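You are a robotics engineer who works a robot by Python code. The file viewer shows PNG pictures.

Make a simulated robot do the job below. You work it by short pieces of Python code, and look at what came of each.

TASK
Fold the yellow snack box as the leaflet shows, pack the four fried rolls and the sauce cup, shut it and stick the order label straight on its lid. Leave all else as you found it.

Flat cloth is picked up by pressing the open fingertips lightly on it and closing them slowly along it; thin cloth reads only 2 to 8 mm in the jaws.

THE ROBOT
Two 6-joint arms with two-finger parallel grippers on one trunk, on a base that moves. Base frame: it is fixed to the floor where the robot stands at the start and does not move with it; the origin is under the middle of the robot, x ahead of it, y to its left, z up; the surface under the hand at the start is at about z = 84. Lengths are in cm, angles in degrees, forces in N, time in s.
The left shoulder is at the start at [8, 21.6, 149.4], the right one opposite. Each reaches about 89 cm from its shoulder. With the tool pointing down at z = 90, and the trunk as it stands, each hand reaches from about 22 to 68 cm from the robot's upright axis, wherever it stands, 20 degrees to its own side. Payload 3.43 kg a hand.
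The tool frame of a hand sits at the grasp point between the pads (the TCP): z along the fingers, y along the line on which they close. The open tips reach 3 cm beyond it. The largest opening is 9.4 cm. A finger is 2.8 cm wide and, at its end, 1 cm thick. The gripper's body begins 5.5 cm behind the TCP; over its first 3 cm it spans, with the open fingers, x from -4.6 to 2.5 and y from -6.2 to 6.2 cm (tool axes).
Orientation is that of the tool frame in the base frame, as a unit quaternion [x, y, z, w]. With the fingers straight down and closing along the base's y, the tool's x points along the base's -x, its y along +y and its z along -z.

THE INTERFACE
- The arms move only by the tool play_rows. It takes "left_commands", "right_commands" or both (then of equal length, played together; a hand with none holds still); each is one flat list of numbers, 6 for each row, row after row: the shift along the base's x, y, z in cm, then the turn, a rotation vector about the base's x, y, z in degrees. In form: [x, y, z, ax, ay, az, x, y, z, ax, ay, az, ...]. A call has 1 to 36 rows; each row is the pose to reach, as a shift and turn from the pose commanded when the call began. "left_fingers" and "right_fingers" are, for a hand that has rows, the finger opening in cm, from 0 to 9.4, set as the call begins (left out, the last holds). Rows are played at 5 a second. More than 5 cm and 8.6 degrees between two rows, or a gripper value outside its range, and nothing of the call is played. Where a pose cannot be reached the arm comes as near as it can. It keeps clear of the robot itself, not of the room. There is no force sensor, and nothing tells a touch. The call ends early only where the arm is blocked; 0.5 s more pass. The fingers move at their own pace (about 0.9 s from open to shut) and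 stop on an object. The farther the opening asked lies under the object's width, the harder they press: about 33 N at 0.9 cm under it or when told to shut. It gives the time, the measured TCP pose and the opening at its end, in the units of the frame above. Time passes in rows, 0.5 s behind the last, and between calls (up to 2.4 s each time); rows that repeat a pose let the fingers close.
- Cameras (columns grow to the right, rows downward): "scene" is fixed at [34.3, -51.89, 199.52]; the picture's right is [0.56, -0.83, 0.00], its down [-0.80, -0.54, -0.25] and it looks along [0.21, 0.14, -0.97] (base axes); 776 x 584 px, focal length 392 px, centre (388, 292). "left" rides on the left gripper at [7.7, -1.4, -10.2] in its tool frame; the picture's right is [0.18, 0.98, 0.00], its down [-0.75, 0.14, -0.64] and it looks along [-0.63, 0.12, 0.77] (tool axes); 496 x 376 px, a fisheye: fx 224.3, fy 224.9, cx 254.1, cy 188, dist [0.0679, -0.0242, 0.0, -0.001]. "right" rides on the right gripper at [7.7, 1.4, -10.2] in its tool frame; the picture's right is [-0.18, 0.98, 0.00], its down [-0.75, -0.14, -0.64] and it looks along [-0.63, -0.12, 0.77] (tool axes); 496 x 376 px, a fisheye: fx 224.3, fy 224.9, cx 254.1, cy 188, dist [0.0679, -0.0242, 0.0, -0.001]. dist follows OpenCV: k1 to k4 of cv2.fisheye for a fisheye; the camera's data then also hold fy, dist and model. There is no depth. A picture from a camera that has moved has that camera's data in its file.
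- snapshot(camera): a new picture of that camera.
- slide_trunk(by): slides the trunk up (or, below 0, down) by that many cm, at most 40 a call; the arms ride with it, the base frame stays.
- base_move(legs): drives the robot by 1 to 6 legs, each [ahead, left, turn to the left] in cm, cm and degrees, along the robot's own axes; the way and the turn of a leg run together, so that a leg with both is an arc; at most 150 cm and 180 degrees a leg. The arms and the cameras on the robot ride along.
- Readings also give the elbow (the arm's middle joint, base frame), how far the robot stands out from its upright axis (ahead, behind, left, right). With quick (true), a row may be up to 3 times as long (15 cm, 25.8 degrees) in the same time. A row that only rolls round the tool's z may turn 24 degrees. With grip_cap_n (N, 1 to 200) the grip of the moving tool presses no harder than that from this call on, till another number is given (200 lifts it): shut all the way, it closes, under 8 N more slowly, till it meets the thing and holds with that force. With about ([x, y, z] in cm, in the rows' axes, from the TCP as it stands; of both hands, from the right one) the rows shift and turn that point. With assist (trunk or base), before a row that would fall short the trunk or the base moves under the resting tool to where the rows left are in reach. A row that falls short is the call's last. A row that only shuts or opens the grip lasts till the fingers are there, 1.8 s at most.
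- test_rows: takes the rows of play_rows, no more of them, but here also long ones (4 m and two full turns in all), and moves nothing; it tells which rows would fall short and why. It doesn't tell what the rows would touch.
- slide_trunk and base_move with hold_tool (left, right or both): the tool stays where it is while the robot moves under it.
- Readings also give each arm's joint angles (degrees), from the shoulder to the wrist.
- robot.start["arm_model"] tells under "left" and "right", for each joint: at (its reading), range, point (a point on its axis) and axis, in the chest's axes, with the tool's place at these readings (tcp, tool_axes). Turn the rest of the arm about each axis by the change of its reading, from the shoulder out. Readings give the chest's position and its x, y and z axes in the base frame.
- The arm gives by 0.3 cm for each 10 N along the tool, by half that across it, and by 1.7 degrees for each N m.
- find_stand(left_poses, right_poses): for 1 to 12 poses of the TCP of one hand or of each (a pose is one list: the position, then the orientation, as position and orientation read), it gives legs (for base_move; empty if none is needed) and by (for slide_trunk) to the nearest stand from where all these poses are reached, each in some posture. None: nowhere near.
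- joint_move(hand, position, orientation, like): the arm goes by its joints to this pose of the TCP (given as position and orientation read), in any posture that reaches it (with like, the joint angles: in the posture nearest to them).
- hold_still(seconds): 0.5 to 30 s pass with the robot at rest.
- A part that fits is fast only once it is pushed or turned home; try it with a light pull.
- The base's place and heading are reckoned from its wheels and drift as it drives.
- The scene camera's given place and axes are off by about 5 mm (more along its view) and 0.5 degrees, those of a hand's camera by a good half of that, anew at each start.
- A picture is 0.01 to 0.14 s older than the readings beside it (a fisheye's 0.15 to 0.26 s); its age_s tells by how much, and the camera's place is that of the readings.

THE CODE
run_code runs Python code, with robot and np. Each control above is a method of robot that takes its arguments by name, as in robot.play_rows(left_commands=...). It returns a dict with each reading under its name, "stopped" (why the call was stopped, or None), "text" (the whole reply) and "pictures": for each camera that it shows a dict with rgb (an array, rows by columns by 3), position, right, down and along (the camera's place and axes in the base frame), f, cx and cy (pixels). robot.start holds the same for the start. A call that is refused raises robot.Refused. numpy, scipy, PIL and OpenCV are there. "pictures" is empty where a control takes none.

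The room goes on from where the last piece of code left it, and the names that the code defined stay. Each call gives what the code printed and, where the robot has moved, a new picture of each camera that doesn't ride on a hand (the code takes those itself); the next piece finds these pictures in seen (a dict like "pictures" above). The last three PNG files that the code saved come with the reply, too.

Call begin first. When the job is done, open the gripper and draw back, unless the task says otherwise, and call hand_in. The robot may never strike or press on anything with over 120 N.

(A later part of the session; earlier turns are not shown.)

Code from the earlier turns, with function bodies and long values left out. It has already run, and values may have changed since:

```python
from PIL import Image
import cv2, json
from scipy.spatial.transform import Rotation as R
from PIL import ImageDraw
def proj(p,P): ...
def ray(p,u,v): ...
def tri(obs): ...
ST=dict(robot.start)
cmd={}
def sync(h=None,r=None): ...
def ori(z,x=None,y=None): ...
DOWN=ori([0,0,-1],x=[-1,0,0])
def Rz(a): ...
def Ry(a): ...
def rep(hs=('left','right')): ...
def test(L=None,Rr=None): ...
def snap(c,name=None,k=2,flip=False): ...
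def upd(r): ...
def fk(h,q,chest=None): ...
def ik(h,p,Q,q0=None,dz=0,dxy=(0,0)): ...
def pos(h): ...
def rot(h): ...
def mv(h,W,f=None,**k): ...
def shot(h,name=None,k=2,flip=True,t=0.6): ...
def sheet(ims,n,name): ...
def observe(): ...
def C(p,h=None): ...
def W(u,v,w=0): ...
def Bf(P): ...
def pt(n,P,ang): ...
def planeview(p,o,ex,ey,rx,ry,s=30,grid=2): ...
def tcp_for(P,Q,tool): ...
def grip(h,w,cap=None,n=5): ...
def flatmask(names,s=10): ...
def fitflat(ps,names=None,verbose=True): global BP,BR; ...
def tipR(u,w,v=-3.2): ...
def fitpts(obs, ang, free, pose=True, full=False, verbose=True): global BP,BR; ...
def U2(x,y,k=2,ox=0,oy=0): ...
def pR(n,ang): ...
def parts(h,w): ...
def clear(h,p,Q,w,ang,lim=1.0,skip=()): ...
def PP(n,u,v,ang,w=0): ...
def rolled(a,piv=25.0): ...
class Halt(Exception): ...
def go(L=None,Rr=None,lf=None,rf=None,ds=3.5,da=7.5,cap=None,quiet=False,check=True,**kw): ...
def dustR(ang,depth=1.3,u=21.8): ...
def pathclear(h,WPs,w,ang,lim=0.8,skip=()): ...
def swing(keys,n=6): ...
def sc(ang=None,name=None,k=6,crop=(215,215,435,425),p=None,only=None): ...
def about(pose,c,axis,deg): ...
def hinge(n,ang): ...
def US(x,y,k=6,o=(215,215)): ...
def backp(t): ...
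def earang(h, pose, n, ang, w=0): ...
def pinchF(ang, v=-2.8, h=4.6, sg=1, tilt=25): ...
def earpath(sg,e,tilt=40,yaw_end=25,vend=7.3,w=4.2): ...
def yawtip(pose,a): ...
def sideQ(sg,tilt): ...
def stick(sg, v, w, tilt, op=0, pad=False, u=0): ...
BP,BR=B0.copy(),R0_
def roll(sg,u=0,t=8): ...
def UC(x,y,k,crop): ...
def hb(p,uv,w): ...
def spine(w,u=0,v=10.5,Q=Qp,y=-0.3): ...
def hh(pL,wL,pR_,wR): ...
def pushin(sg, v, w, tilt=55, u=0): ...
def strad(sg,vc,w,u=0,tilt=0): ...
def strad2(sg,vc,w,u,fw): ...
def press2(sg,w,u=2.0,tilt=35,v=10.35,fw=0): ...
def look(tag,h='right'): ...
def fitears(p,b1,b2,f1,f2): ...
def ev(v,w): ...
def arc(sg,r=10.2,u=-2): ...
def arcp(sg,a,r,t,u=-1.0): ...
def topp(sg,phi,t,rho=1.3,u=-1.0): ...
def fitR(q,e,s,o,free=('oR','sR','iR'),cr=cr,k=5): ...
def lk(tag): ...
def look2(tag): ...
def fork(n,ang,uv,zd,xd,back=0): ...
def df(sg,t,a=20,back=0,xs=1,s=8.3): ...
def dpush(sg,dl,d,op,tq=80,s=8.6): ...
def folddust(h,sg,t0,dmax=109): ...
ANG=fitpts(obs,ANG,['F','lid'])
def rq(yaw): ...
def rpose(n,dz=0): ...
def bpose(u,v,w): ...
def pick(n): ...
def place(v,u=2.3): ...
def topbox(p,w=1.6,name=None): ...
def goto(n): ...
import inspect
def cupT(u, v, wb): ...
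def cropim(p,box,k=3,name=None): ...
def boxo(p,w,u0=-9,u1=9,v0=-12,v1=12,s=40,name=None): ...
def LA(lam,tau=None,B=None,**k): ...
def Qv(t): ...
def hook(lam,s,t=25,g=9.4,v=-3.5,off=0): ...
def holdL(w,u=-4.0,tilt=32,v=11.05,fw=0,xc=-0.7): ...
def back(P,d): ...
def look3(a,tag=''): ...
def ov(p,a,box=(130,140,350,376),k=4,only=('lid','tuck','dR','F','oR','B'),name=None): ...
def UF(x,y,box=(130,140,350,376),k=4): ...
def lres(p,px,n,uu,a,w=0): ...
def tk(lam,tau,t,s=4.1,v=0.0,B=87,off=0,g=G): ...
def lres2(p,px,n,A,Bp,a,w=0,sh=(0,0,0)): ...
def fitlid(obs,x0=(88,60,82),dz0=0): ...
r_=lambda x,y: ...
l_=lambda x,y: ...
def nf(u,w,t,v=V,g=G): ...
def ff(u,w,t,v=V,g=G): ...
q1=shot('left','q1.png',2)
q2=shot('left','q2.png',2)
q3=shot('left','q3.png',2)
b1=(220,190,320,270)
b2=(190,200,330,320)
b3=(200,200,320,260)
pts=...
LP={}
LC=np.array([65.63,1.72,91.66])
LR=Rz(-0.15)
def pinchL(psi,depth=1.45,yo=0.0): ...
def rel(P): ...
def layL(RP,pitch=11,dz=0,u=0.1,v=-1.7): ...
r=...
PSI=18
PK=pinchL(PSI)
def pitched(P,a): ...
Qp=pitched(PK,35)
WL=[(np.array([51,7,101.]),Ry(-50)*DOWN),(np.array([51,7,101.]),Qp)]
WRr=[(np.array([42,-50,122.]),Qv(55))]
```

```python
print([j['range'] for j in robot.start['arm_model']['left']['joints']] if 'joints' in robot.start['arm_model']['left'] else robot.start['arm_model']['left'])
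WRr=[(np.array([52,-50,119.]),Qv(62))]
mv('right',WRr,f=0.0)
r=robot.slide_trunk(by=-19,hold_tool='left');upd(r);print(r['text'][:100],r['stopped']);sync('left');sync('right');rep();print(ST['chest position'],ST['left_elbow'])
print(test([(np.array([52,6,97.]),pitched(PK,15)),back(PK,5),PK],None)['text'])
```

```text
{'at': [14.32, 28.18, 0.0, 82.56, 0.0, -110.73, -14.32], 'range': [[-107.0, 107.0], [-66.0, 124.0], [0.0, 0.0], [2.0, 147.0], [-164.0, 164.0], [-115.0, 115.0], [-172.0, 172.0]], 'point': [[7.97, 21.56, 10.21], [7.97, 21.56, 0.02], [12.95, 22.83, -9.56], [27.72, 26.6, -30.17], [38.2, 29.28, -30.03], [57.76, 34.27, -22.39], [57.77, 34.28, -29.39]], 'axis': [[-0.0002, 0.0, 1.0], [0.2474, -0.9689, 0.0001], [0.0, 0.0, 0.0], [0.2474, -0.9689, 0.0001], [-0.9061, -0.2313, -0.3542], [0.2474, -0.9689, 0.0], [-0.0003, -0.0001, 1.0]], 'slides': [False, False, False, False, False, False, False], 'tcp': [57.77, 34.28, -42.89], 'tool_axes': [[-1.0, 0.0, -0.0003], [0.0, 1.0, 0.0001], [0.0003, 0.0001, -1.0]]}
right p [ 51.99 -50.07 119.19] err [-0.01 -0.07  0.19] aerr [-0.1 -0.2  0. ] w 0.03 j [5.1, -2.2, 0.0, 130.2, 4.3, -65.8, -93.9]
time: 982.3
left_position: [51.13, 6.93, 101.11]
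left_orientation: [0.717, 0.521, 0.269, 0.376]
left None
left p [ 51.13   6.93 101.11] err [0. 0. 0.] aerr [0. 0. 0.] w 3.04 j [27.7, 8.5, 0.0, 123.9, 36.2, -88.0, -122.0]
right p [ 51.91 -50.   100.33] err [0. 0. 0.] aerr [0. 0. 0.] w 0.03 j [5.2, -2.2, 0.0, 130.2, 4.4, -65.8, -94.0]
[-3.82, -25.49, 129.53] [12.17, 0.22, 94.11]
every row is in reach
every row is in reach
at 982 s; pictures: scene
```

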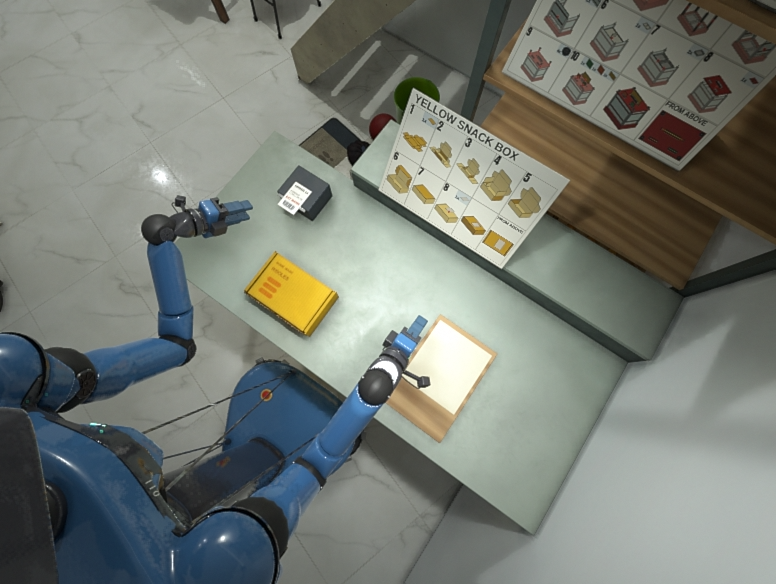

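```python
q=ST['left_joint angles']
for P in [(np.array([52,6,97.]),pitched(PK,15)),back(PK,5),PK]:
    o=ik('left',P[0],P[1],q);print(o)
    q=o[0] if isinstance(o,tuple) else o
```

```text
(array([  29.,   -2.,    0.,  115.,   55.,  -60., -141.]), 0.0)
(array([  25.,   -2.,    0.,   96.,   84.,  -43., -172.]), 0.29)
(array([  20.,    4.,    0.,   90.,   83.,  -38., -172.]), 0.35)
at 982 s; pictures: none, as the robot has not moved
```

```python
for psi in (10,18):
  PKk=pinchL(psi)
  for dz in (0,-4,-8):
    q=ST['left_joint angles'];ch=np.array(ST['chest position'])+[0,0,dz]
    for nm,P in [('mid',(np.array([52,6,97.]),pitched(PKk,15))),('pre',back(PKk,5)),('pk',PKk)]:
        q,e=ik('left',P[0],P[1],q,dz=dz)
        if nm!='mid': print(psi,dz,nm,q,e,[p.round(0) for p in fk('left',q,ch)[2][3:6]])
PKk=pinchL(18);Lp=layL(rel(PKk))
for dz,dx in ((0,0),(-4,0),(8,0),(-4,-10),(0,-12),(8,-12)):
    ch=np.array(ST['chest position'])+[dx,0,dz]
    q,e=ik('left',Lp[0],Lp[1],[0,-30,0,125,30,-40,-120],dz=dz,dxy=(dx,0));print('lay',dz,dx,q,e,[p.round(0) for p in fk('left',q,ch)[2][3:6]])
```

```text
10 0 pre [  19.   -5.    0.   99.   83.  -30. -172.] 0.0 [array([ 5., -4., 93.]), array([14., -0., 90.]), array([35.,  7., 92.])]
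10 0 pk [  15.    2.    0.   92.   83.  -26. -172.] 0.0 [array([ 9., -3., 93.]), array([19.,  0., 90.]), array([40.,  6., 92.])]
10 -4 pre [  19.   -5.    0.  107.   71.  -31. -158.] 0.0 [array([ 5., -4., 89.]), array([15., -0., 88.]), array([35.,  7., 92.])]
10 -4 pk [  15.    2.    0.   99.   69.  -28. -157.] 0.0 [array([ 9., -3., 89.]), array([19.,  0., 88.]), array([40.,  6., 92.])]
10 -8 pre [  19.   -4.    0.  113.   61.  -34. -146.] 0.0 [array([ 5., -4., 85.]), array([15., -0., 85.]), array([35.,  7., 92.])]
10 -8 pk [  15.    2.    0.  105.   58.  -31. -143.] 0.0 [array([ 9., -3., 85.]), array([19.,  0., 85.]), array([39.,  6., 91.])]
18 0 pre [  25.   -2.    0.   96.   84.  -43. -172.] 0.29 [array([ 6., -3., 93.]), array([16.,  2., 90.]), array([35., 11., 92.])]
18 0 pk [  20.    4.    0.   90.   83.  -38. -172.] 0.35 [array([10., -2., 94.]), array([20.,  2., 91.]), array([40.,  9., 92.])]
18 -4 pre [  25.   -2.    0.  103.   78.  -44. -164.] 0.0 [array([ 6., -3., 89.]), array([16.,  2., 88.]), array([35., 11., 92.])]
18 -4 pk [  20.    4.    0.   96.   77.  -39. -164.] 0.0 [array([10., -2., 90.]), array([20.,  2., 88.]), array([40.,  9., 92.])]
18 -8 pre [  25.   -1.    0.  109.   71.  -46. -154.] 0.0 [array([ 7., -3., 85.]), array([17.,  2., 85.]), array([35., 11., 92.])]
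18 -8 pk [  20.    5.    0.  102.   69.  -41. -153.] 0.0 [array([11., -2., 86.]), array([21.,  2., 85.]), array([40.,  9., 91.])]
lay 0 0 [-19. -36.   0. 130.  -2. -15. -85.] 0.0 [array([-13.,   2.,  98.]), array([-3., -1., 95.]), array([17., -8., 97.])]
lay -4 0 [-19. -36.   0. 137.  -1. -22. -85.] 0.0 [array([-13.,   2.,  94.]), array([-3., -1., 92.]), array([17., -8., 96.])]
lay 8 0 [-19. -34.   0. 115. -18.  -2. -69.] 0.0 [array([-12.,   2., 105.]), array([ -3.,  -1., 100.]), array([17., -8., 97.])]
lay -4 -10 [ -11.  -18.    0.  127.   15.  -30. -101.] 0.0 [array([-13.,  -2.,  90.]), array([-3., -5., 90.]), array([17., -8., 97.])]
lay 0 -12 [ -10.  -16.    0.  118.   21.  -24. -107.] 0.0 [array([-14.,  -3.,  94.]), array([-4., -5., 92.]), array([17., -8., 97.])]
lay 8 -12 [ -10.  -16.    0.  103.   45.  -12. -133.] 0.0 [array([-14.,  -3., 102.]), array([-4., -5., 97.]), array([17., -8., 96.])]
at 982 s; pictures: none, as the robot has not moved
```

```python
PSI=15;PK=pinchL(PSI)
r=robot.slide_trunk(by=-2.5,hold_tool='left');upd(r);sync('left');sync('right')
WL=[(np.array([53,6,97.]),pitched(PK,15)),back(PK,4.5)]
pathclear('left',WL,3,ANG,2)
mv('left',WL,ds=2,da=5)
print(ST['chest position'],ST['left_elbow'])
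q4=shot('left','q4.png',2)
def labpts(c,Rl): return c+Rl.apply([[4.5,3,0],[4.5,-3,0],[-4.5,-3,0],[-4.5,3,0]])
def ovl(p,polys,box,k=5,name=None):
    im=cropim(p,box,k);d=ImageDraw.Draw(im)
    for P in polys:
        P=np.vstack([np.linspace(P[i],P[(i+1)%len(P)],12) for i in range(len(P))])
        q=proj(C(p),P);q=np.c_[(496-q[:,0]-.5-box[0])*k,(376-q[:,1]-.5-box[1])*k]
        d.line([tuple(x) for x in q],fill=(255,0,0))
    if name: im.save(name)
    return im
ovl(q4,[labpts(LC,LR)],(170,150,330,290),6,'q4c.png')
```

```text
left clear: {}
left p [55.32  3.69 91.66] err [-0.02  0.    0.  ] aerr [-0.   0.1  0.4] w 3.04 j [22.6, -2.8, 0.0, 101.1, 79.3, -38.3, -166.4]
[-3.9, -25.63, 127.06] [5.86, -3.21, 90.77]
at 986 s; pictures: scene, q4.png, q4c.png
```

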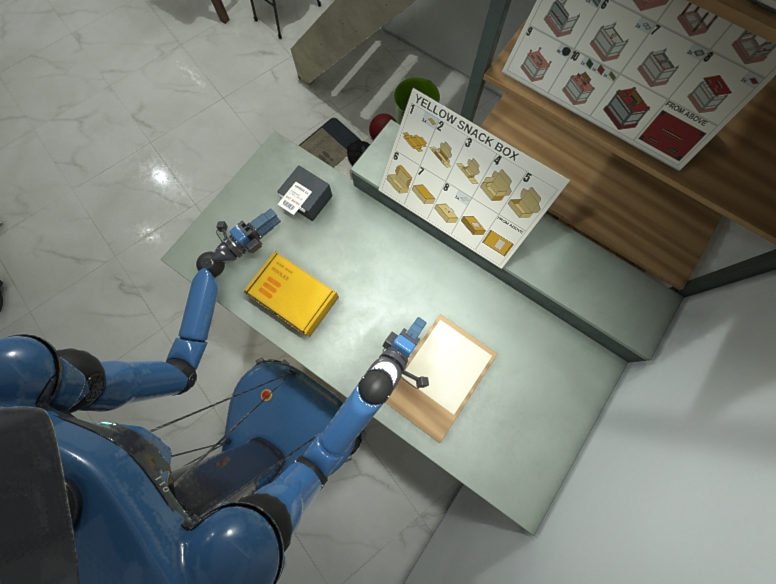

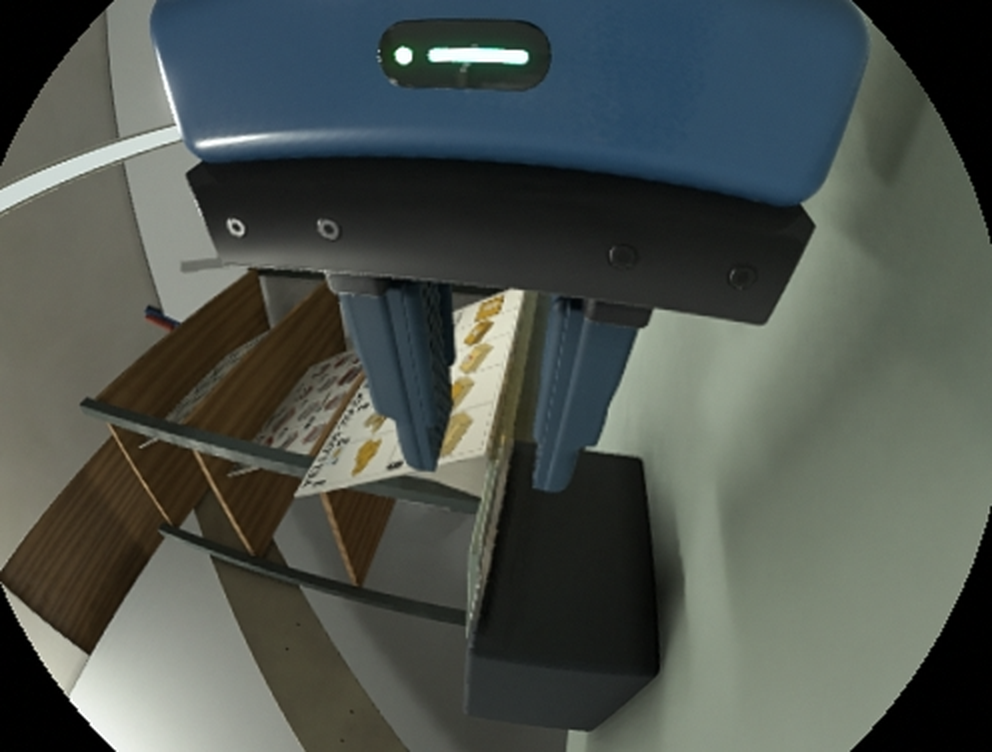

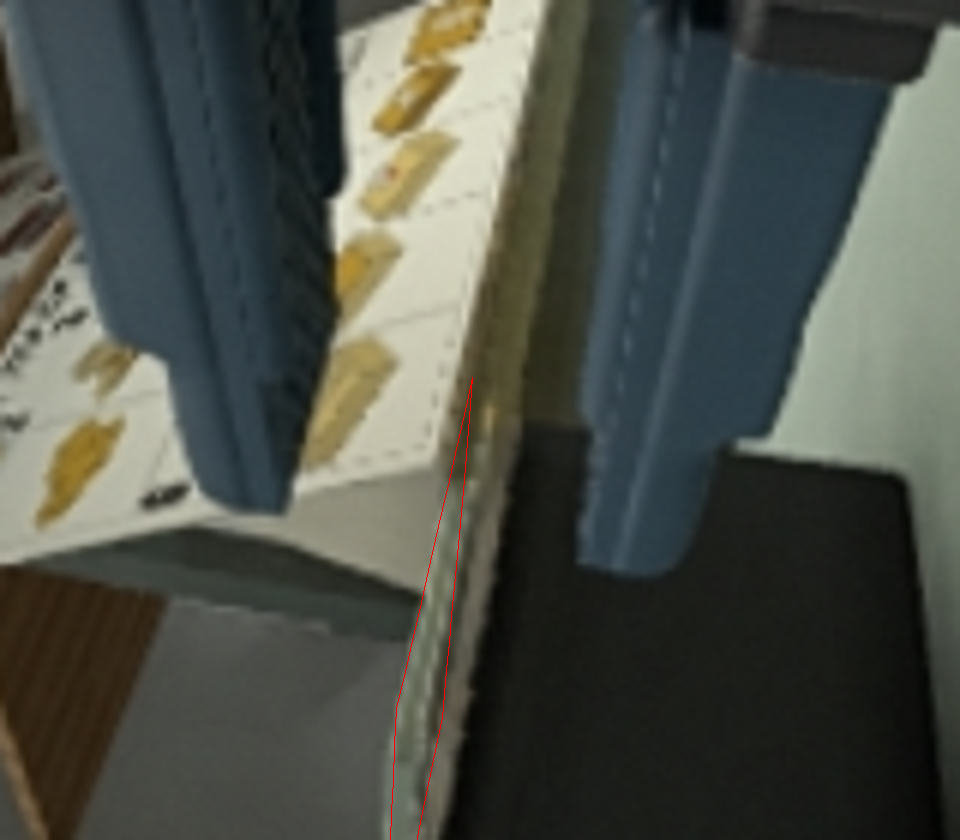

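```python
mv('left',[PK],ds=0.8)
grip('left',1.2,None,4)
q5=shot('left',None,2)
ovl(q5,[labpts(LC,LR)],(190,170,310,310),7,'q4c.png');rep()
im=Image.fromarray(seen['scene']['rgb']).crop((250,165,340,245)).resize((900,800),Image.BICUBIC);im.save('s1.png')
```

```text
left p [59.69  2.41 91.68] err [ 0.01 -0.1   0.02] aerr [-0.   0.1  0.2] w 3.04 j [18.3, 3.0, 0.0, 94.5, 78.6, -33.9, -166.2]
left width 1.24 t 989.4 
left p [59.7   2.41 91.66] err [ 0.02 -0.1   0.  ] aerr [-0.   0.1  0.2] w 1.24 j [18.3, 3.0, 0.0, 94.5, 78.6, -33.9, -166.3]
right p [ 51.88 -49.95  97.69] err [ 0.02  0.   -0.03] aerr [0. 0. 0.] w 0.03 j [5.1, -2.3, 0.0, 130.0, 4.3, -65.5, -94.0]
at 990 s; pictures: scene, q4c.png, s1.png
```

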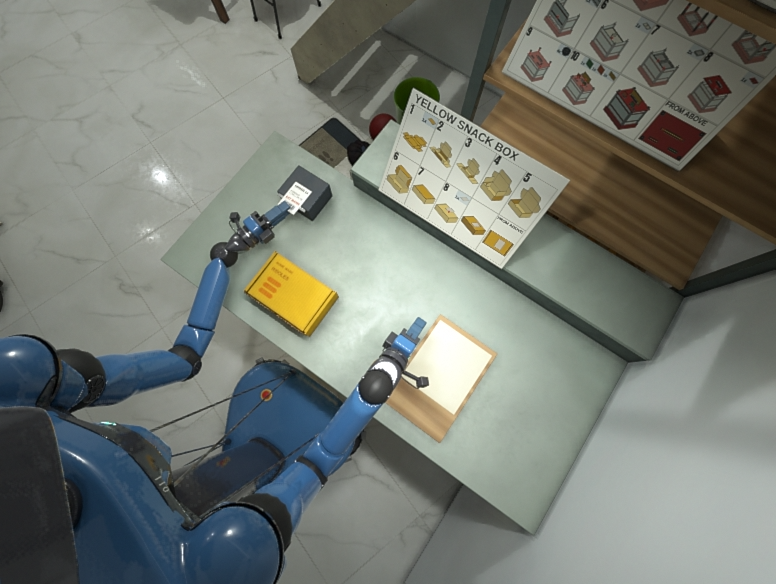

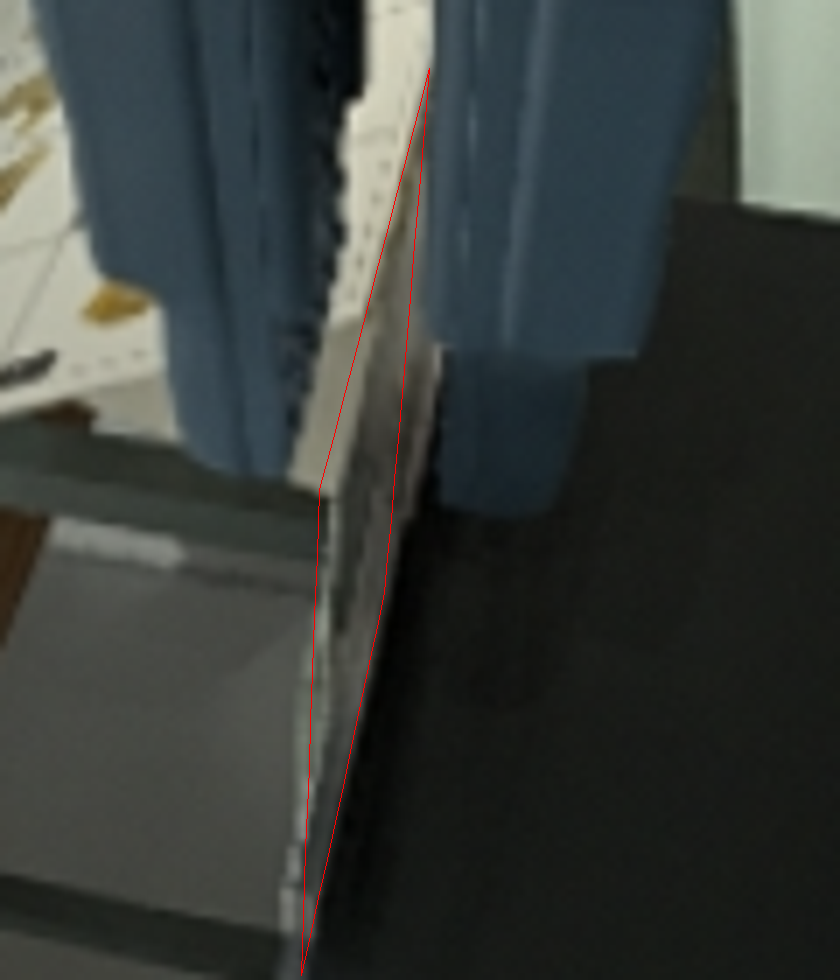

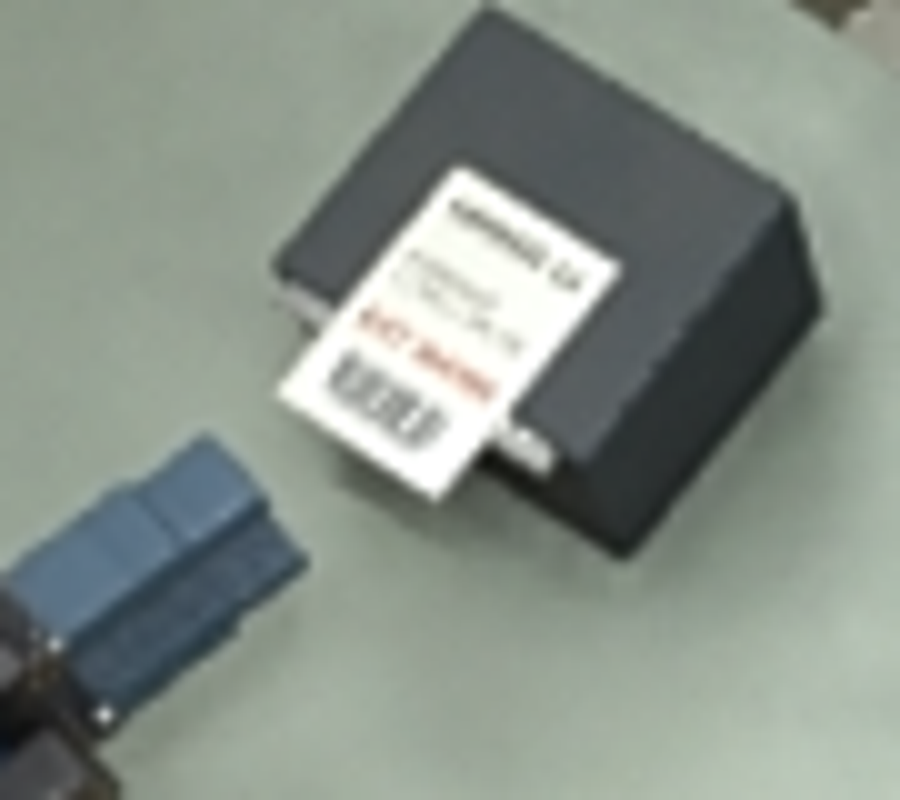

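```python
grip('left',0,15,6)
q6=shot('left',None,2);rep(['left'])
PKa=(pos('left'),rot('left'));RP=rel(PKa)
def labnow():
    Rl=rot('left')*RP[1].inv();return pos('left')-Rl.apply(RP[0]),Rl
mv('left',[cmd['left'][0]+[0,0,1.0]],ds=0.25)
q7=shot('left',None,2)
sheet([ovl(q6,[labpts(LC,LR)],(190,170,310,330),5),ovl(q7,[labpts(*labnow())],(190,170,310,330),5)],2,'q4c.png')
s=snap('scene',None,1,False);Image.fromarray(C(s,'scene')['rgb']).crop((250,165,340,245)).resize((900,800),Image.BICUBIC).save('s1.png')
```

```text
left width 0.0 t 992.0 
left p [59.69  2.37 91.72] err [ 0.01 -0.14  0.06] aerr [-0.1  0.2  0.3] w 0.0 j [18.2, 3.0, 0.0, 94.7, 78.1, -33.9, -165.7]
left p [59.67  2.5  92.58] err [-0.01 -0.01 -0.08] aerr [-0.1  0.2  0.3] w 0.0 j [18.3, 3.1, 0.0, 96.3, 75.7, -34.4, -162.8]
at 994 s; pictures: scene, q4c.png, s1.png
```

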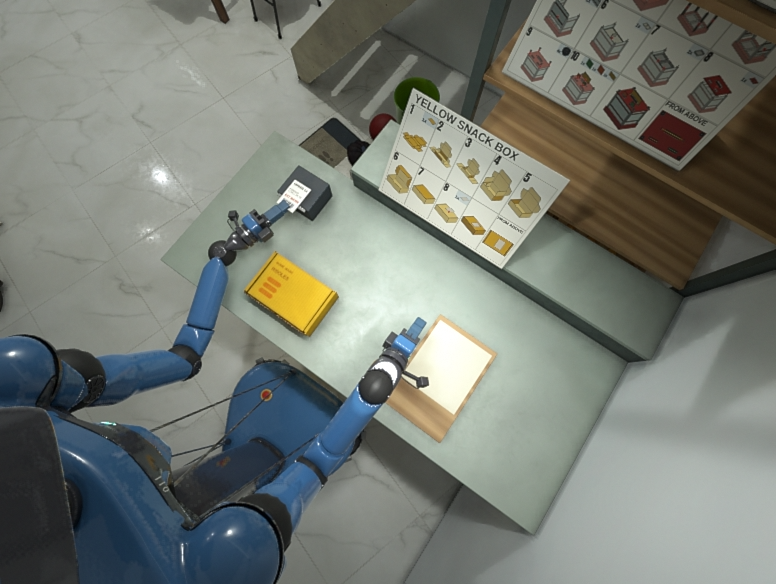

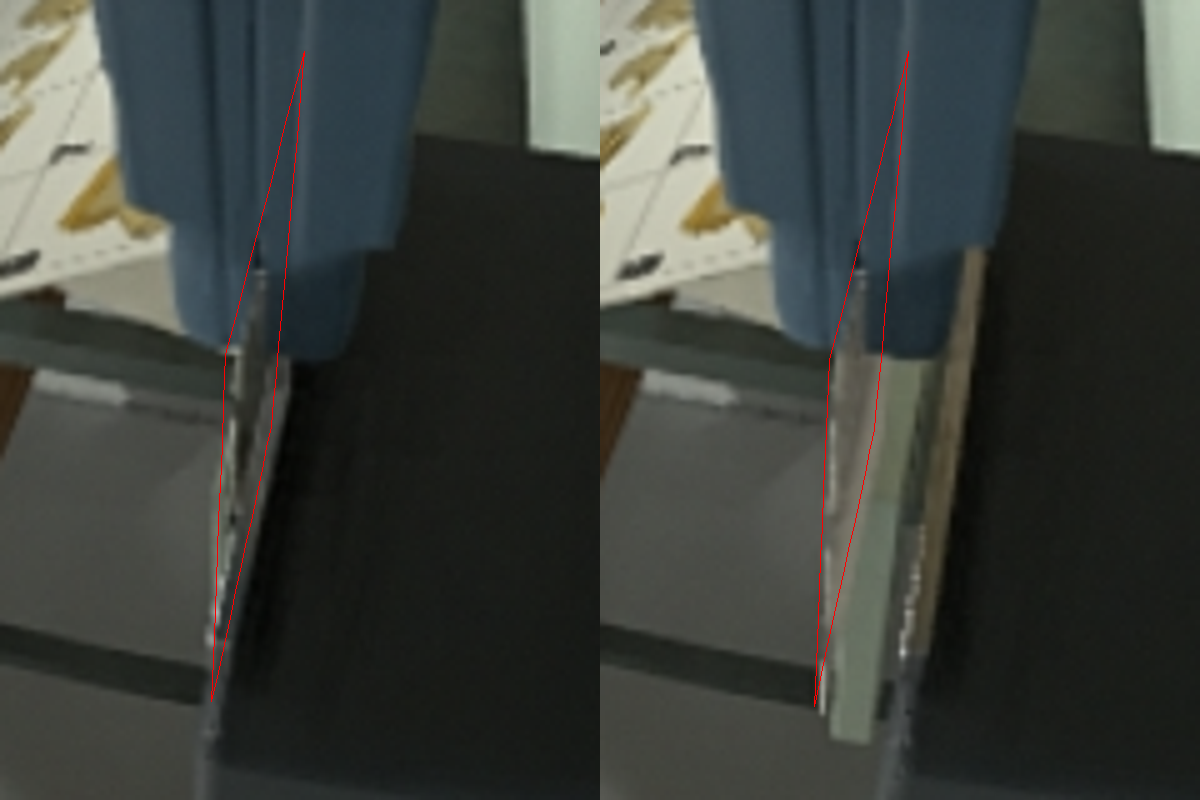

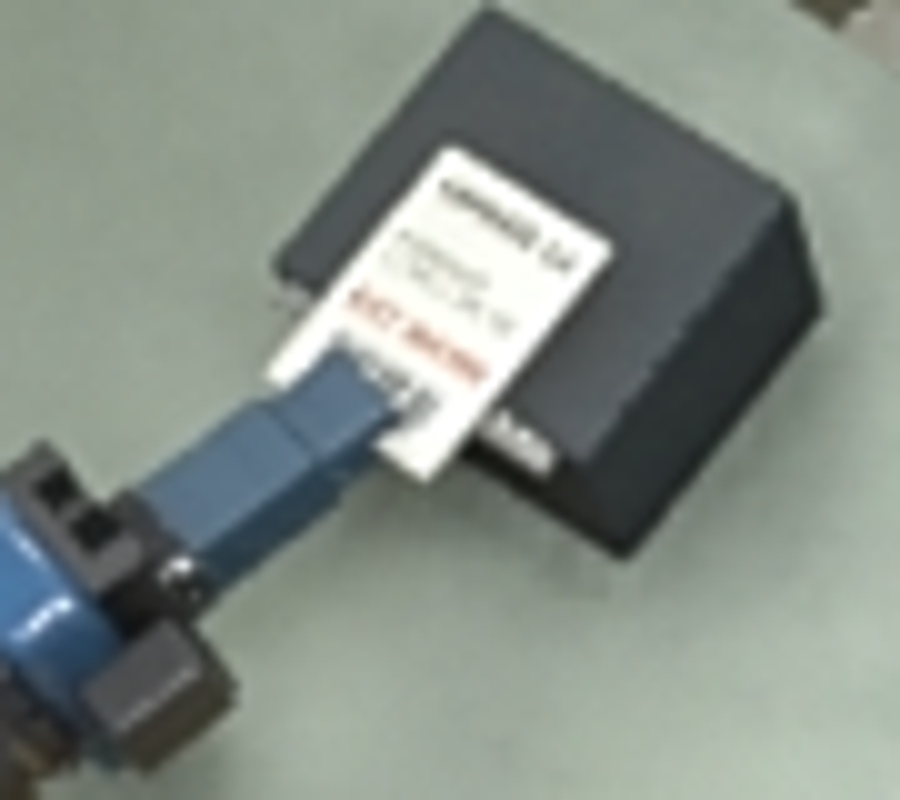

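```python
PT=10
def lay(dz,u=0.1,v=-1.7,pitch=PT,yaw=0.0):
    Rl=BR*Rz(yaw)*Ry(pitch);far=W(u+4.5,v,6.97+dz);c=far-Rl.apply([4.5,0,0])
    return (c+Rl.apply(RP[0]),Rl*RP[1])
WL=[(cmd['left'][0]+[-1,0,7.0],lay(0)[1]),lay(6.5),lay(1.5)]
print(test(WL,None)['text']);pathclear('left',WL,0,ANG,1.5)
q=ST['left_joint angles']
for P in WL+[lay(0),back(lay(0),4)]:
    q,e=ik('left',P[0],P[1],q);print(q,e,[p.round(0) for p in fk('left',q)[2][3:6]])
def pinR(w,u=4.6,v=-1.7,tilt=42,fw=0):
    t=np.radians(tilt);z=BR.apply([np.sin(np.radians(fw)),np.sin(t),-np.cos(t)]);Q=ori(z,x=BR.apply([0,1,0]))
    return (tcp_for(W(u,v,w),Q,[-1.3,0,3.0]),Q)
for tilt in (35,42,50):
  for fw in (0,10,20):
    for w in (7,13):
        P=pinR(w,tilt=tilt,fw=fw);print(tilt,fw,w,ik('right',*P,[10,10,0,110,50,-100,60]),hh(lay(0),0,P,0))
```

```text
every row is in reach
every row is in reach
left clear: {}
[  19.    6.    0.  112.   46.  -51. -127.] 0.0 [array([11., -2., 91.]), array([21.,  2., 93.]), array([ 39.,   8., 103.])]
[-25. -34.   0. 145. -18. -33. -71.] 0.0 [array([-12.,   3.,  95.]), array([-2., -1., 95.]), array([ 17., -10., 103.])]
[-25. -35.   0. 137. -24. -23. -63.] 0.0 [array([-12.,   3.,  95.]), array([-2., -1., 94.]), array([ 17., -10.,  98.])]
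[-25. -36.   0. 134. -27. -21. -60.] 0.0 [array([-13.,   4.,  96.]), array([-3., -1., 93.]), array([ 16., -10.,  96.])]
[-29. -43.   0. 138. -41. -20. -46.] 0.0 [array([-15.,   7.,  98.]), array([-6.,  2., 95.]), array([13., -9., 97.])]
35 0 7 (array([ -24.,   24.,    0.,  102.,   33., -107.,  130.]), 0.0) (np.float64(5.5), 'tip+/fin-')
35 0 13 (array([ -24.,   29.,    0.,  105.,   35., -114.,  135.]), 0.0) (np.float64(7.0), 'tip+/tip-')
35 10 7 (array([ -26.,   19.,    0.,  109.,   26., -100.,  124.]), 0.0) (np.float64(4.6), 'tip+/body')
35 10 13 (array([ -26.,   25.,    0.,  113.,   27., -109.,  129.]), 0.0) (np.float64(6.9), 'tip+/tip-')
35 20 7 (array([-30.,  14.,   0., 115.,  18., -93., 120.]), 0.0) (np.float64(3.3), 'tip+/body')
35 20 13 (array([ -30.,   20.,    0.,  119.,   18., -103.,  124.]), 0.0) (np.float64(6.9), 'tip+/tip-')
42 0 7 (array([ -21.,   22.,    0.,  102.,   39., -102.,  128.]), 0.0) (np.float64(5.6), 'tip+/fin-')
42 0 13 (array([ -21.,   27.,    0.,  107.,   41., -109.,  134.]), 0.0) (np.float64(7.0), 'tip+/tip-')
42 10 7 (array([-24.,  16.,   0., 110.,  32., -95., 121.]), 0.0) (np.float64(4.6), 'tip+/body')
42 10 13 (array([ -24.,   22.,    0.,  115.,   33., -104.,  127.]), 0.0) (np.float64(6.9), 'tip+/tip-')
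42 20 7 (array([-27.,  11.,   0., 116.,  24., -88., 116.]), 0.0) (np.float64(3.3), 'tip+/body')
42 20 13 (array([-27.,  17.,   0., 120.,  25., -97., 121.]), 0.0) (np.float64(6.8), 'tip+/tip-')
50 0 7 (array([-18.,  19.,   0., 102.,  47., -97., 125.]), 0.0) (np.float64(5.7), 'tip+/fin-')
50 0 13 (array([ -18.,   24.,    0.,  107.,   48., -103.,  132.]), 0.0) (np.float64(7.0), 'tip+/tip-')
50 10 7 (array([-21.,  13.,   0., 110.,  40., -89., 116.]), 0.0) (np.float64(4.6), 'tip+/body')
50 10 13 (array([-21.,  18.,   0., 115.,  40., -97., 123.]), 0.0) (np.float64(6.9), 'tip+/tip-')
50 20 7 (array([-24.,   8.,   0., 116.,  32., -81., 110.]), 0.0) (np.float64(3.3), 'tip+/body')
50 20 13 (array([-24.,  13.,   0., 121.,  32., -90., 115.]), 0.0) (np.float64(6.8), 'tip+/tip-')
at 994 s; pictures: scene
```

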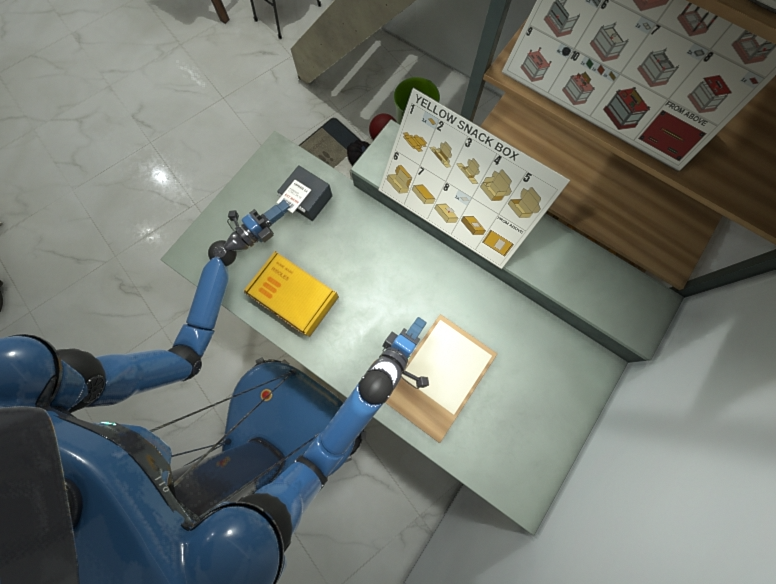

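```python
mv('left',WL[:2],ds=2.5,da=4)
mv('left',[lay(2.0)],ds=1.2)
S=C(s,'scene');d=ray(S,498,240)
for z in (92,94,96,98): print(z,(S['position']+d*(z-S['position'][2])/d[2]).round(1))
WRr=[(np.array([56,-48,102.]),Ry(-55)*DOWN),(np.array([68,-46,101.]),Ry(-42)*DOWN)]
print(test(None,WRr)['text'])
mv('right',WRr,f=9.0)
lf=shot('right','lf.png',2)
```

```text
left p [ 35.98 -15.37  99.25] err [-0.17 -0.04 -0.2 ] aerr [ 0.   0.1 -0. ] w 0.0 j [-25.7, -34.2, 0.0, 144.9, -19.0, -32.4, -69.3]
left p [ 36.28 -15.23  94.89] err [ 0.13  0.1  -0.06] aerr [ 0.   0.1 -0. ] w 0.0 j [-25.0, -35.5, 0.0, 137.6, -23.5, -24.1, -64.0]
92 [ 88.2 -55.9  92. ]
94 [ 87.2 -55.8  94. ]
96 [ 86.2 -55.8  96. ]
98 [ 85.2 -55.7  98. ]
every row is in reach
every row is in reach
right p [ 68.08 -45.98 100.89] err [ 0.08  0.02 -0.11] aerr [ 0.3 -0.1 -0.2] w 8.96 j [-1.3, 33.5, 0.0, 95.5, -0.8, -87.1, 1.4]
at 1004 s; pictures: scene, lf.png
```

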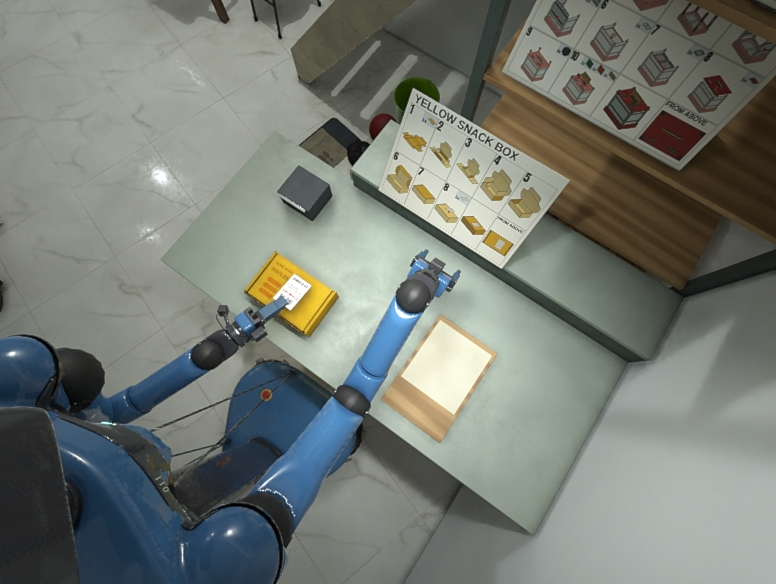

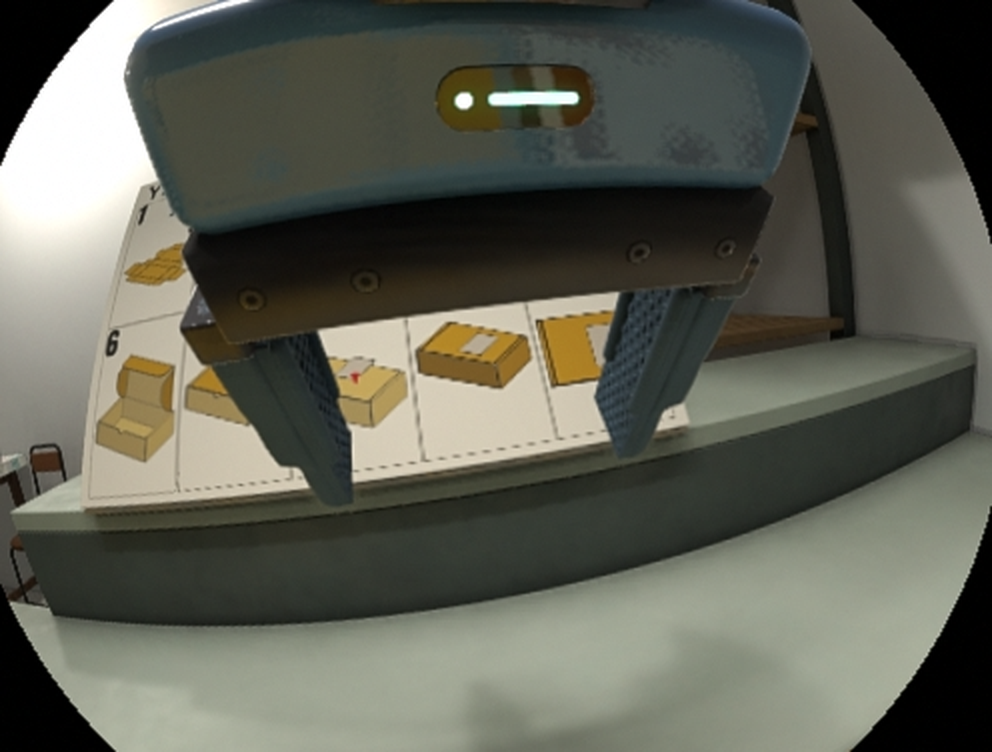

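```python
mv('right',[(np.array([70,-54.5,104.]),Ry(-45)*DOWN)])
lf2=shot('right',None,2)
cropim(lf2,(150,140,340,260),5,'lf.png')
# leaflet plane from scene + hand views
X,r=tri([(C(lf),*U2(538,319)),(C(s,'scene'),489,230)]);print(X,r)
for nm,(o,ey) in {'a':((86,-55,97),(0.42,0,0.91))}.items():
    planeview(C(lf2),o,(0,-1,0),ey,(-9,9),(-6,7),s=55,grid=2).save('lf3.png')
```

```text
right p [ 70.08 -54.61 103.75] err [ 0.08 -0.11 -0.25] aerr [ 0.1 -0.1 -0.2] w 8.96 j [8.2, 37.8, 0.0, 92.2, 5.7, -85.3, -6.2]
[ 84.22643998 -52.28044101 102.07609389] [1.2081725312281553, 0.6038189054242329]
at 1005 s; pictures: scene, lf.png, lf3.png
```

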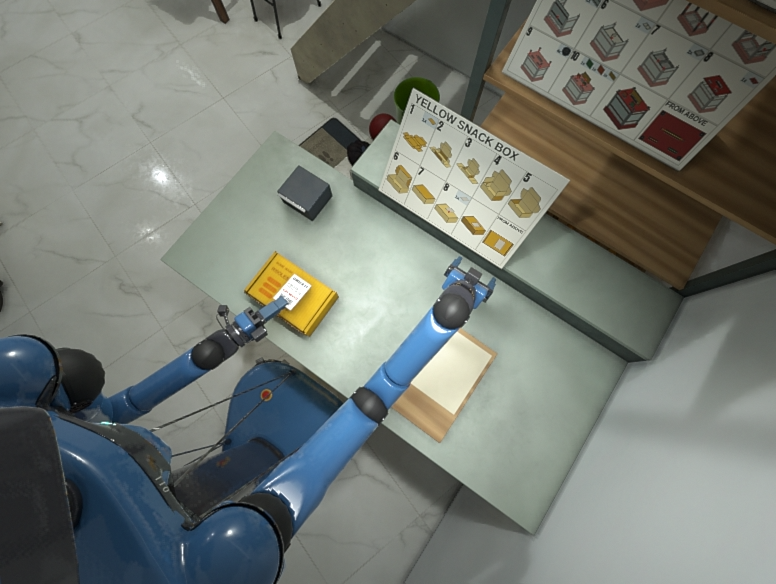

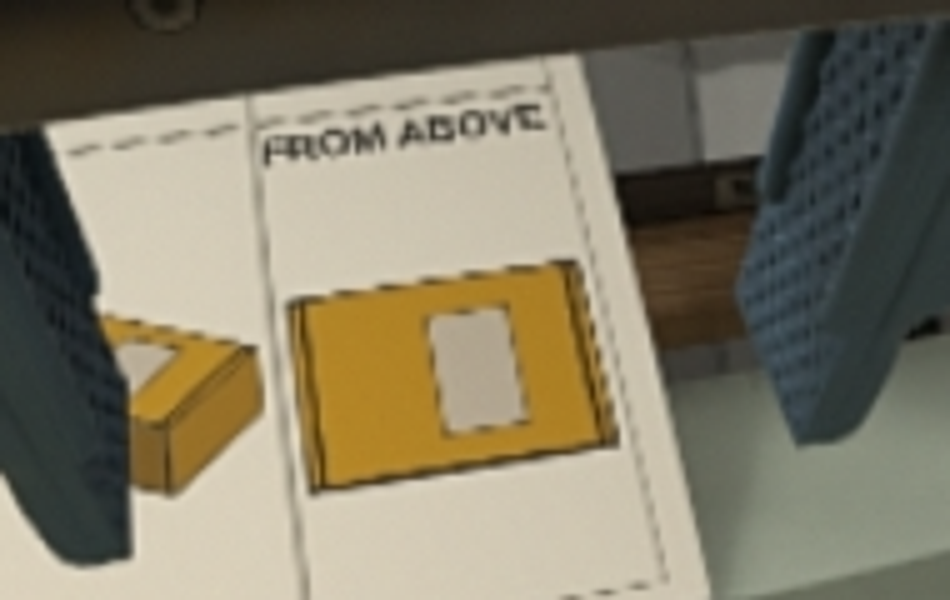

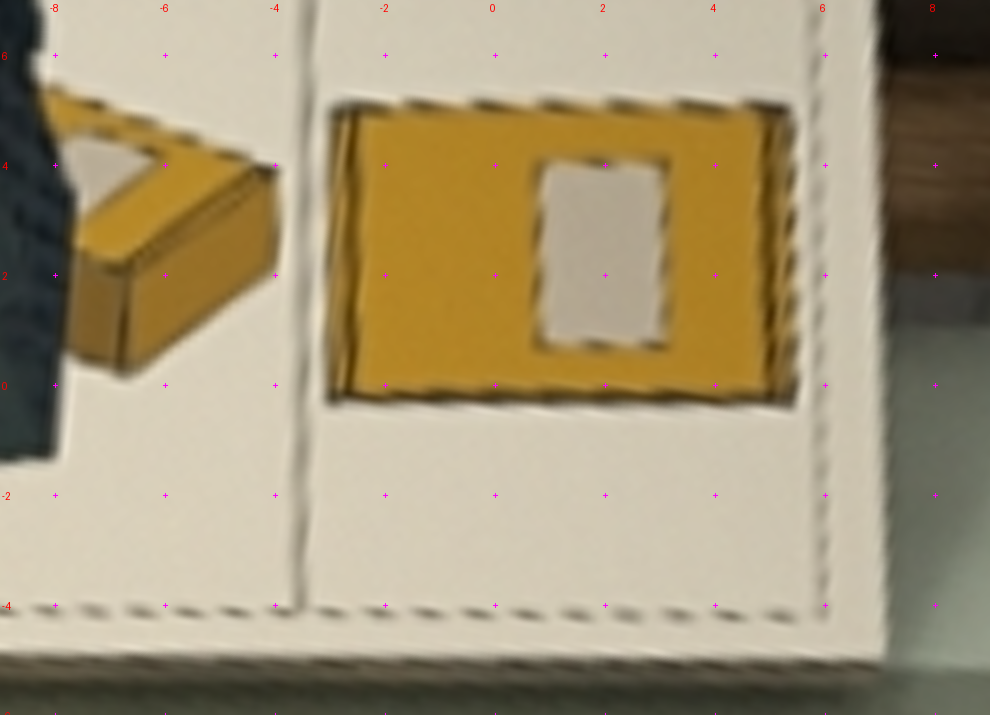

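```python
PV=pinR(14,u=2.5,v=-6,tilt=45,fw=5)
WRr=[(np.array([58,-48,104.]),Ry(-48)*DOWN),(np.array([54,-40,103.]),R.from_quat((Ry(-48)*DOWN).as_quat())*Rz(60)),(np.array([48,-32,102.]),PV[1]),PV]
t=test(None,WRr)['text']
if 'every' not in t:
    WRr[1]=(np.array([54,-40,103.]),Ry(-48)*DOWN*Rz(-60));t=test(None,WRr)['text']
q=ST['right_joint angles']
for P in WRr:
    q,e=ik('right',P[0],P[1],q);print(q,e)
pathclear('right',WRr,9,ANG,2);print(hh((pos('left'),rot('left')),0,PV,9))
```

```text
right hand would fall short: row 3, 4 (row 3: joint 5 at its end (1 is at the shoulder); short by 6.2 cm and 47.0 degrees; another posture of the arm reaches the last pose; with assist the robot looks for a place from which the rows are in reach)
right hand would fall short: row 3, 4 (row 3: joint 5 at its end (1 is at the shoulder); short by 7.7 cm and 129.0 degrees; another posture of the arm reaches the last pose; with assist the robot looks for a place from which the rows are in reach)
[  1.  21.   0. 122.   1. -95.  -1.] 0.0
[-12.  16.   0. 128.  -9. -96. -53.] 0.0
[  -1.   23.    0.  115.   52. -115.  122.] 0.53
[ -16.   20.    0.  119.   43. -110.  130.] 0.0
right clear: {}
(np.float64(3.4), 'tip+/tip-')
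at 1005 s; pictures: scene
```

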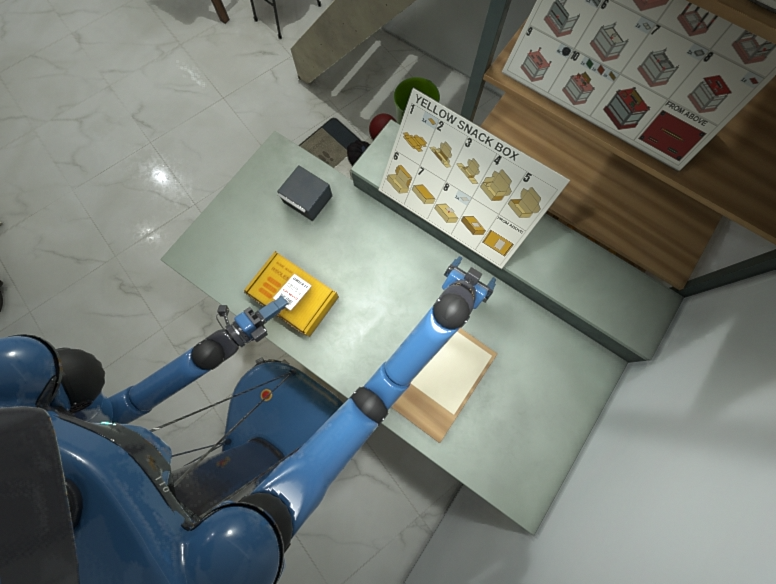

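```python
PV=pinR(14,u=3.5,v=-6,tilt=45,fw=8)
WRr=[(np.array([58,-48,104.]),Ry(-48)*DOWN),(np.array([54,-40,103.]),Ry(-50)*DOWN*Rz(60)),pinR(15,u=7,v=-14,tilt=45,fw=28),PV]
print(test(None,WRr)['text']);pathclear('right',WRr,9,ANG,2);print(hh((pos('left'),rot('left')),0,PV,9))
mv('right',WRr,f=7.0)
v1=shot('right','v1.png',2)
c,Rl=labnow()
lidp=np.array([W(7.15,9.8,7.0),W(7.15,-9.8,7.0),W(-6.75,-9.8,6.5),W(-6.75,9.8,6.5)])
ovl(v1,[labpts(c,Rl),lidp],(100,130,400,376),3,'v1.png')
```

```text
every row is in reach
every row is in reach
right clear: {}
(np.float64(3.2), 'tip+/tip-')
right p [ 44.45 -21.6  101.08] err [-0.22 -0.07 -0.02] aerr [ 0.3  0.2 -0.3] w 7.06 j [-16.6, 18.7, 0.0, 119.9, 41.3, -107.3, 127.0]
at 1011 s; pictures: scene, v1.png
```

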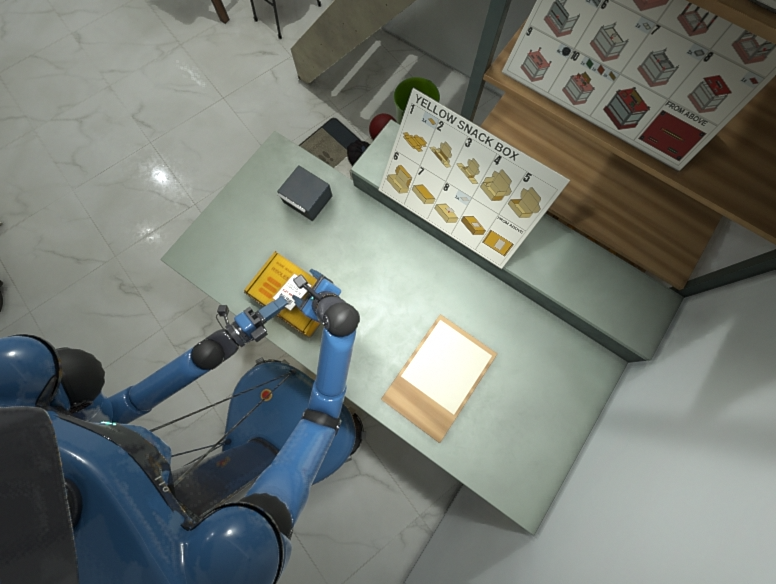

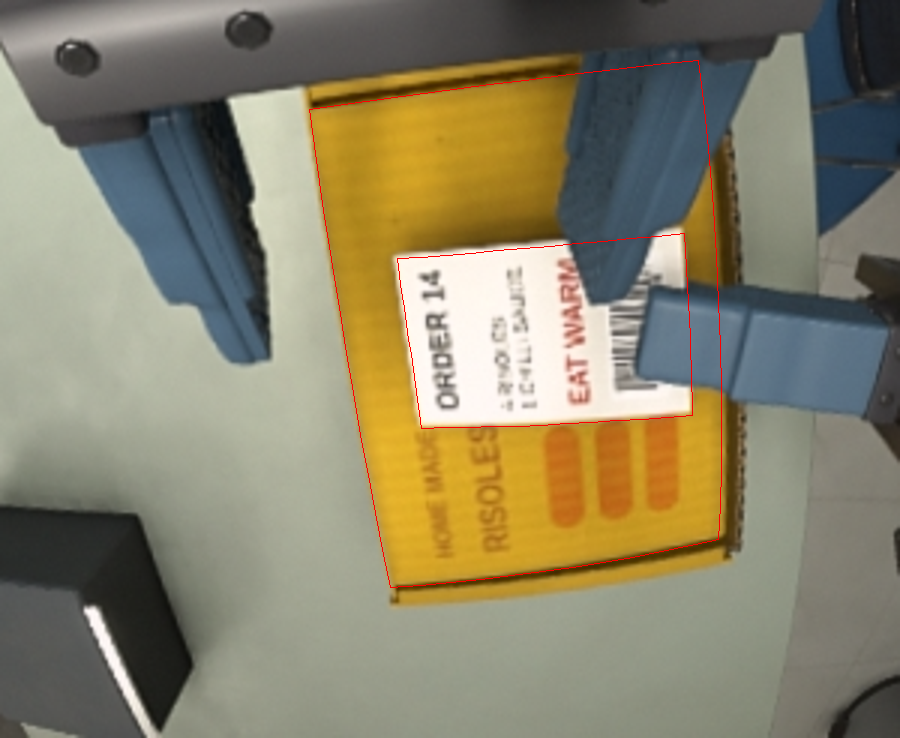

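```python
mv('left',[lay(0.45,u=0.0,v=-1.85)],ds=0.5)
mv('right',[pinR(14,u=5.0,v=-7,tilt=45,fw=8)],f=9.0)
v2=shot('right',None,2);q8=shot('left',None,2,t=0)
c,Rl=labnow();print(Bf(labpts(c,Rl)).round(2))
def edgefit(p,o,ex,ey,along,across,sign,chan=None):
    # in plane (o,ex,ey): find step along ey for several ex positions
    im=C(p)['rgb'].astype(np.float32);g=im[...,2] if chan is None else im[...,chan]
    A=np.linspace(*along,14);Bq=np.arange(across[0],across[1],0.02);out=[]
    for a_ in A:
        P=o+(a_+np.linspace(-.15,.15,5))[:,None,None]*ex+Bq[None,:,None]*ey
        uv=proj(C(p),P).astype(np.float32);pr_=cv2.remap(g,uv[...,0],uv[...,1],cv2.INTER_LINEAR).mean(0)
        dd=np.convolve(np.gradient(pr_)*sign,np.ones(7)/7,'same');dd[:5]=0;dd[-5:]=0;out.append(Bq[np.argmax(dd)])
    k,b=np.polyfit(A,out,1);return round(np.degrees(np.arctan(k)),2),round(b+k*np.mean(along),2),round(np.std(np.array(out)-k*A-b),3)
ex,ey=Rl.apply([1,0,0]),Rl.apply([0,1,0])
print('label left edge',edgefit(v2,c,ex,ey,(-3.5,4),(2.3,3.7),-1))
print('label right edge',edgefit(v2,c,ex,ey,(0,4),(-3.7,-2.3),1))
print('label far edge',edgefit(v2,c,ey,ex,(-2.6,2.6),(4.0,5.1),-1))
U_,V_=BR.apply([1,0,0]),BR.apply([0,1,0]);Ul=(BR*Ry(-2.1)).apply([1,0,0])
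print('lid back edge',edgefit(v2,W(0,0,6.75),V_,Ul,(-8,8),(6.6,7.9),1))
print('lid left edge',edgefit(v2,W(0,0,6.75),Ul,V_,(-6,6),(9.2,10.1),-1,0))
boxo(C(v2),7.0,-9,9,-12,12,s=38,name='v1.png')
ovl(q8,[labpts(c,Rl),lidp],(170,170,330,360),5,'q4c.png')
```

```text
left p [ 36.03 -15.51  93.25] err [-0.02 -0.03 -0.15] aerr [ 0.   0.1 -0. ] w 0.0 j [-26.1, -35.8, 0.0, 135.0, -28.9, -21.9, -58.3]
right p [ 46.14 -22.6  101.21] err [-0.02 -0.06  0.11] aerr [ 0.3  0.1 -0.4] w 8.95 j [-14.6, 20.3, 0.0, 117.4, 42.2, -107.6, 125.2]
[[ 4.47  1.1   7.27]
 [ 4.47 -4.9   7.27]
 [-4.39 -4.89  8.85]
 [-4.39  1.11  8.85]]
label left edge (np.float64(-0.1), np.float64(3.25), np.float64(0.022))
label right edge (np.float64(0.28), np.float64(-2.84), np.float64(0.017))
label far edge (np.float64(0.08), np.float64(4.33), np.float64(0.016))
lid back edge (np.float64(-0.38), np.float64(7.05), np.float64(0.024))
lid left edge (np.float64(0.05), np.float64(9.92), np.float64(0.032))
at 1014 s; pictures: scene, v1.png, q4c.png
```

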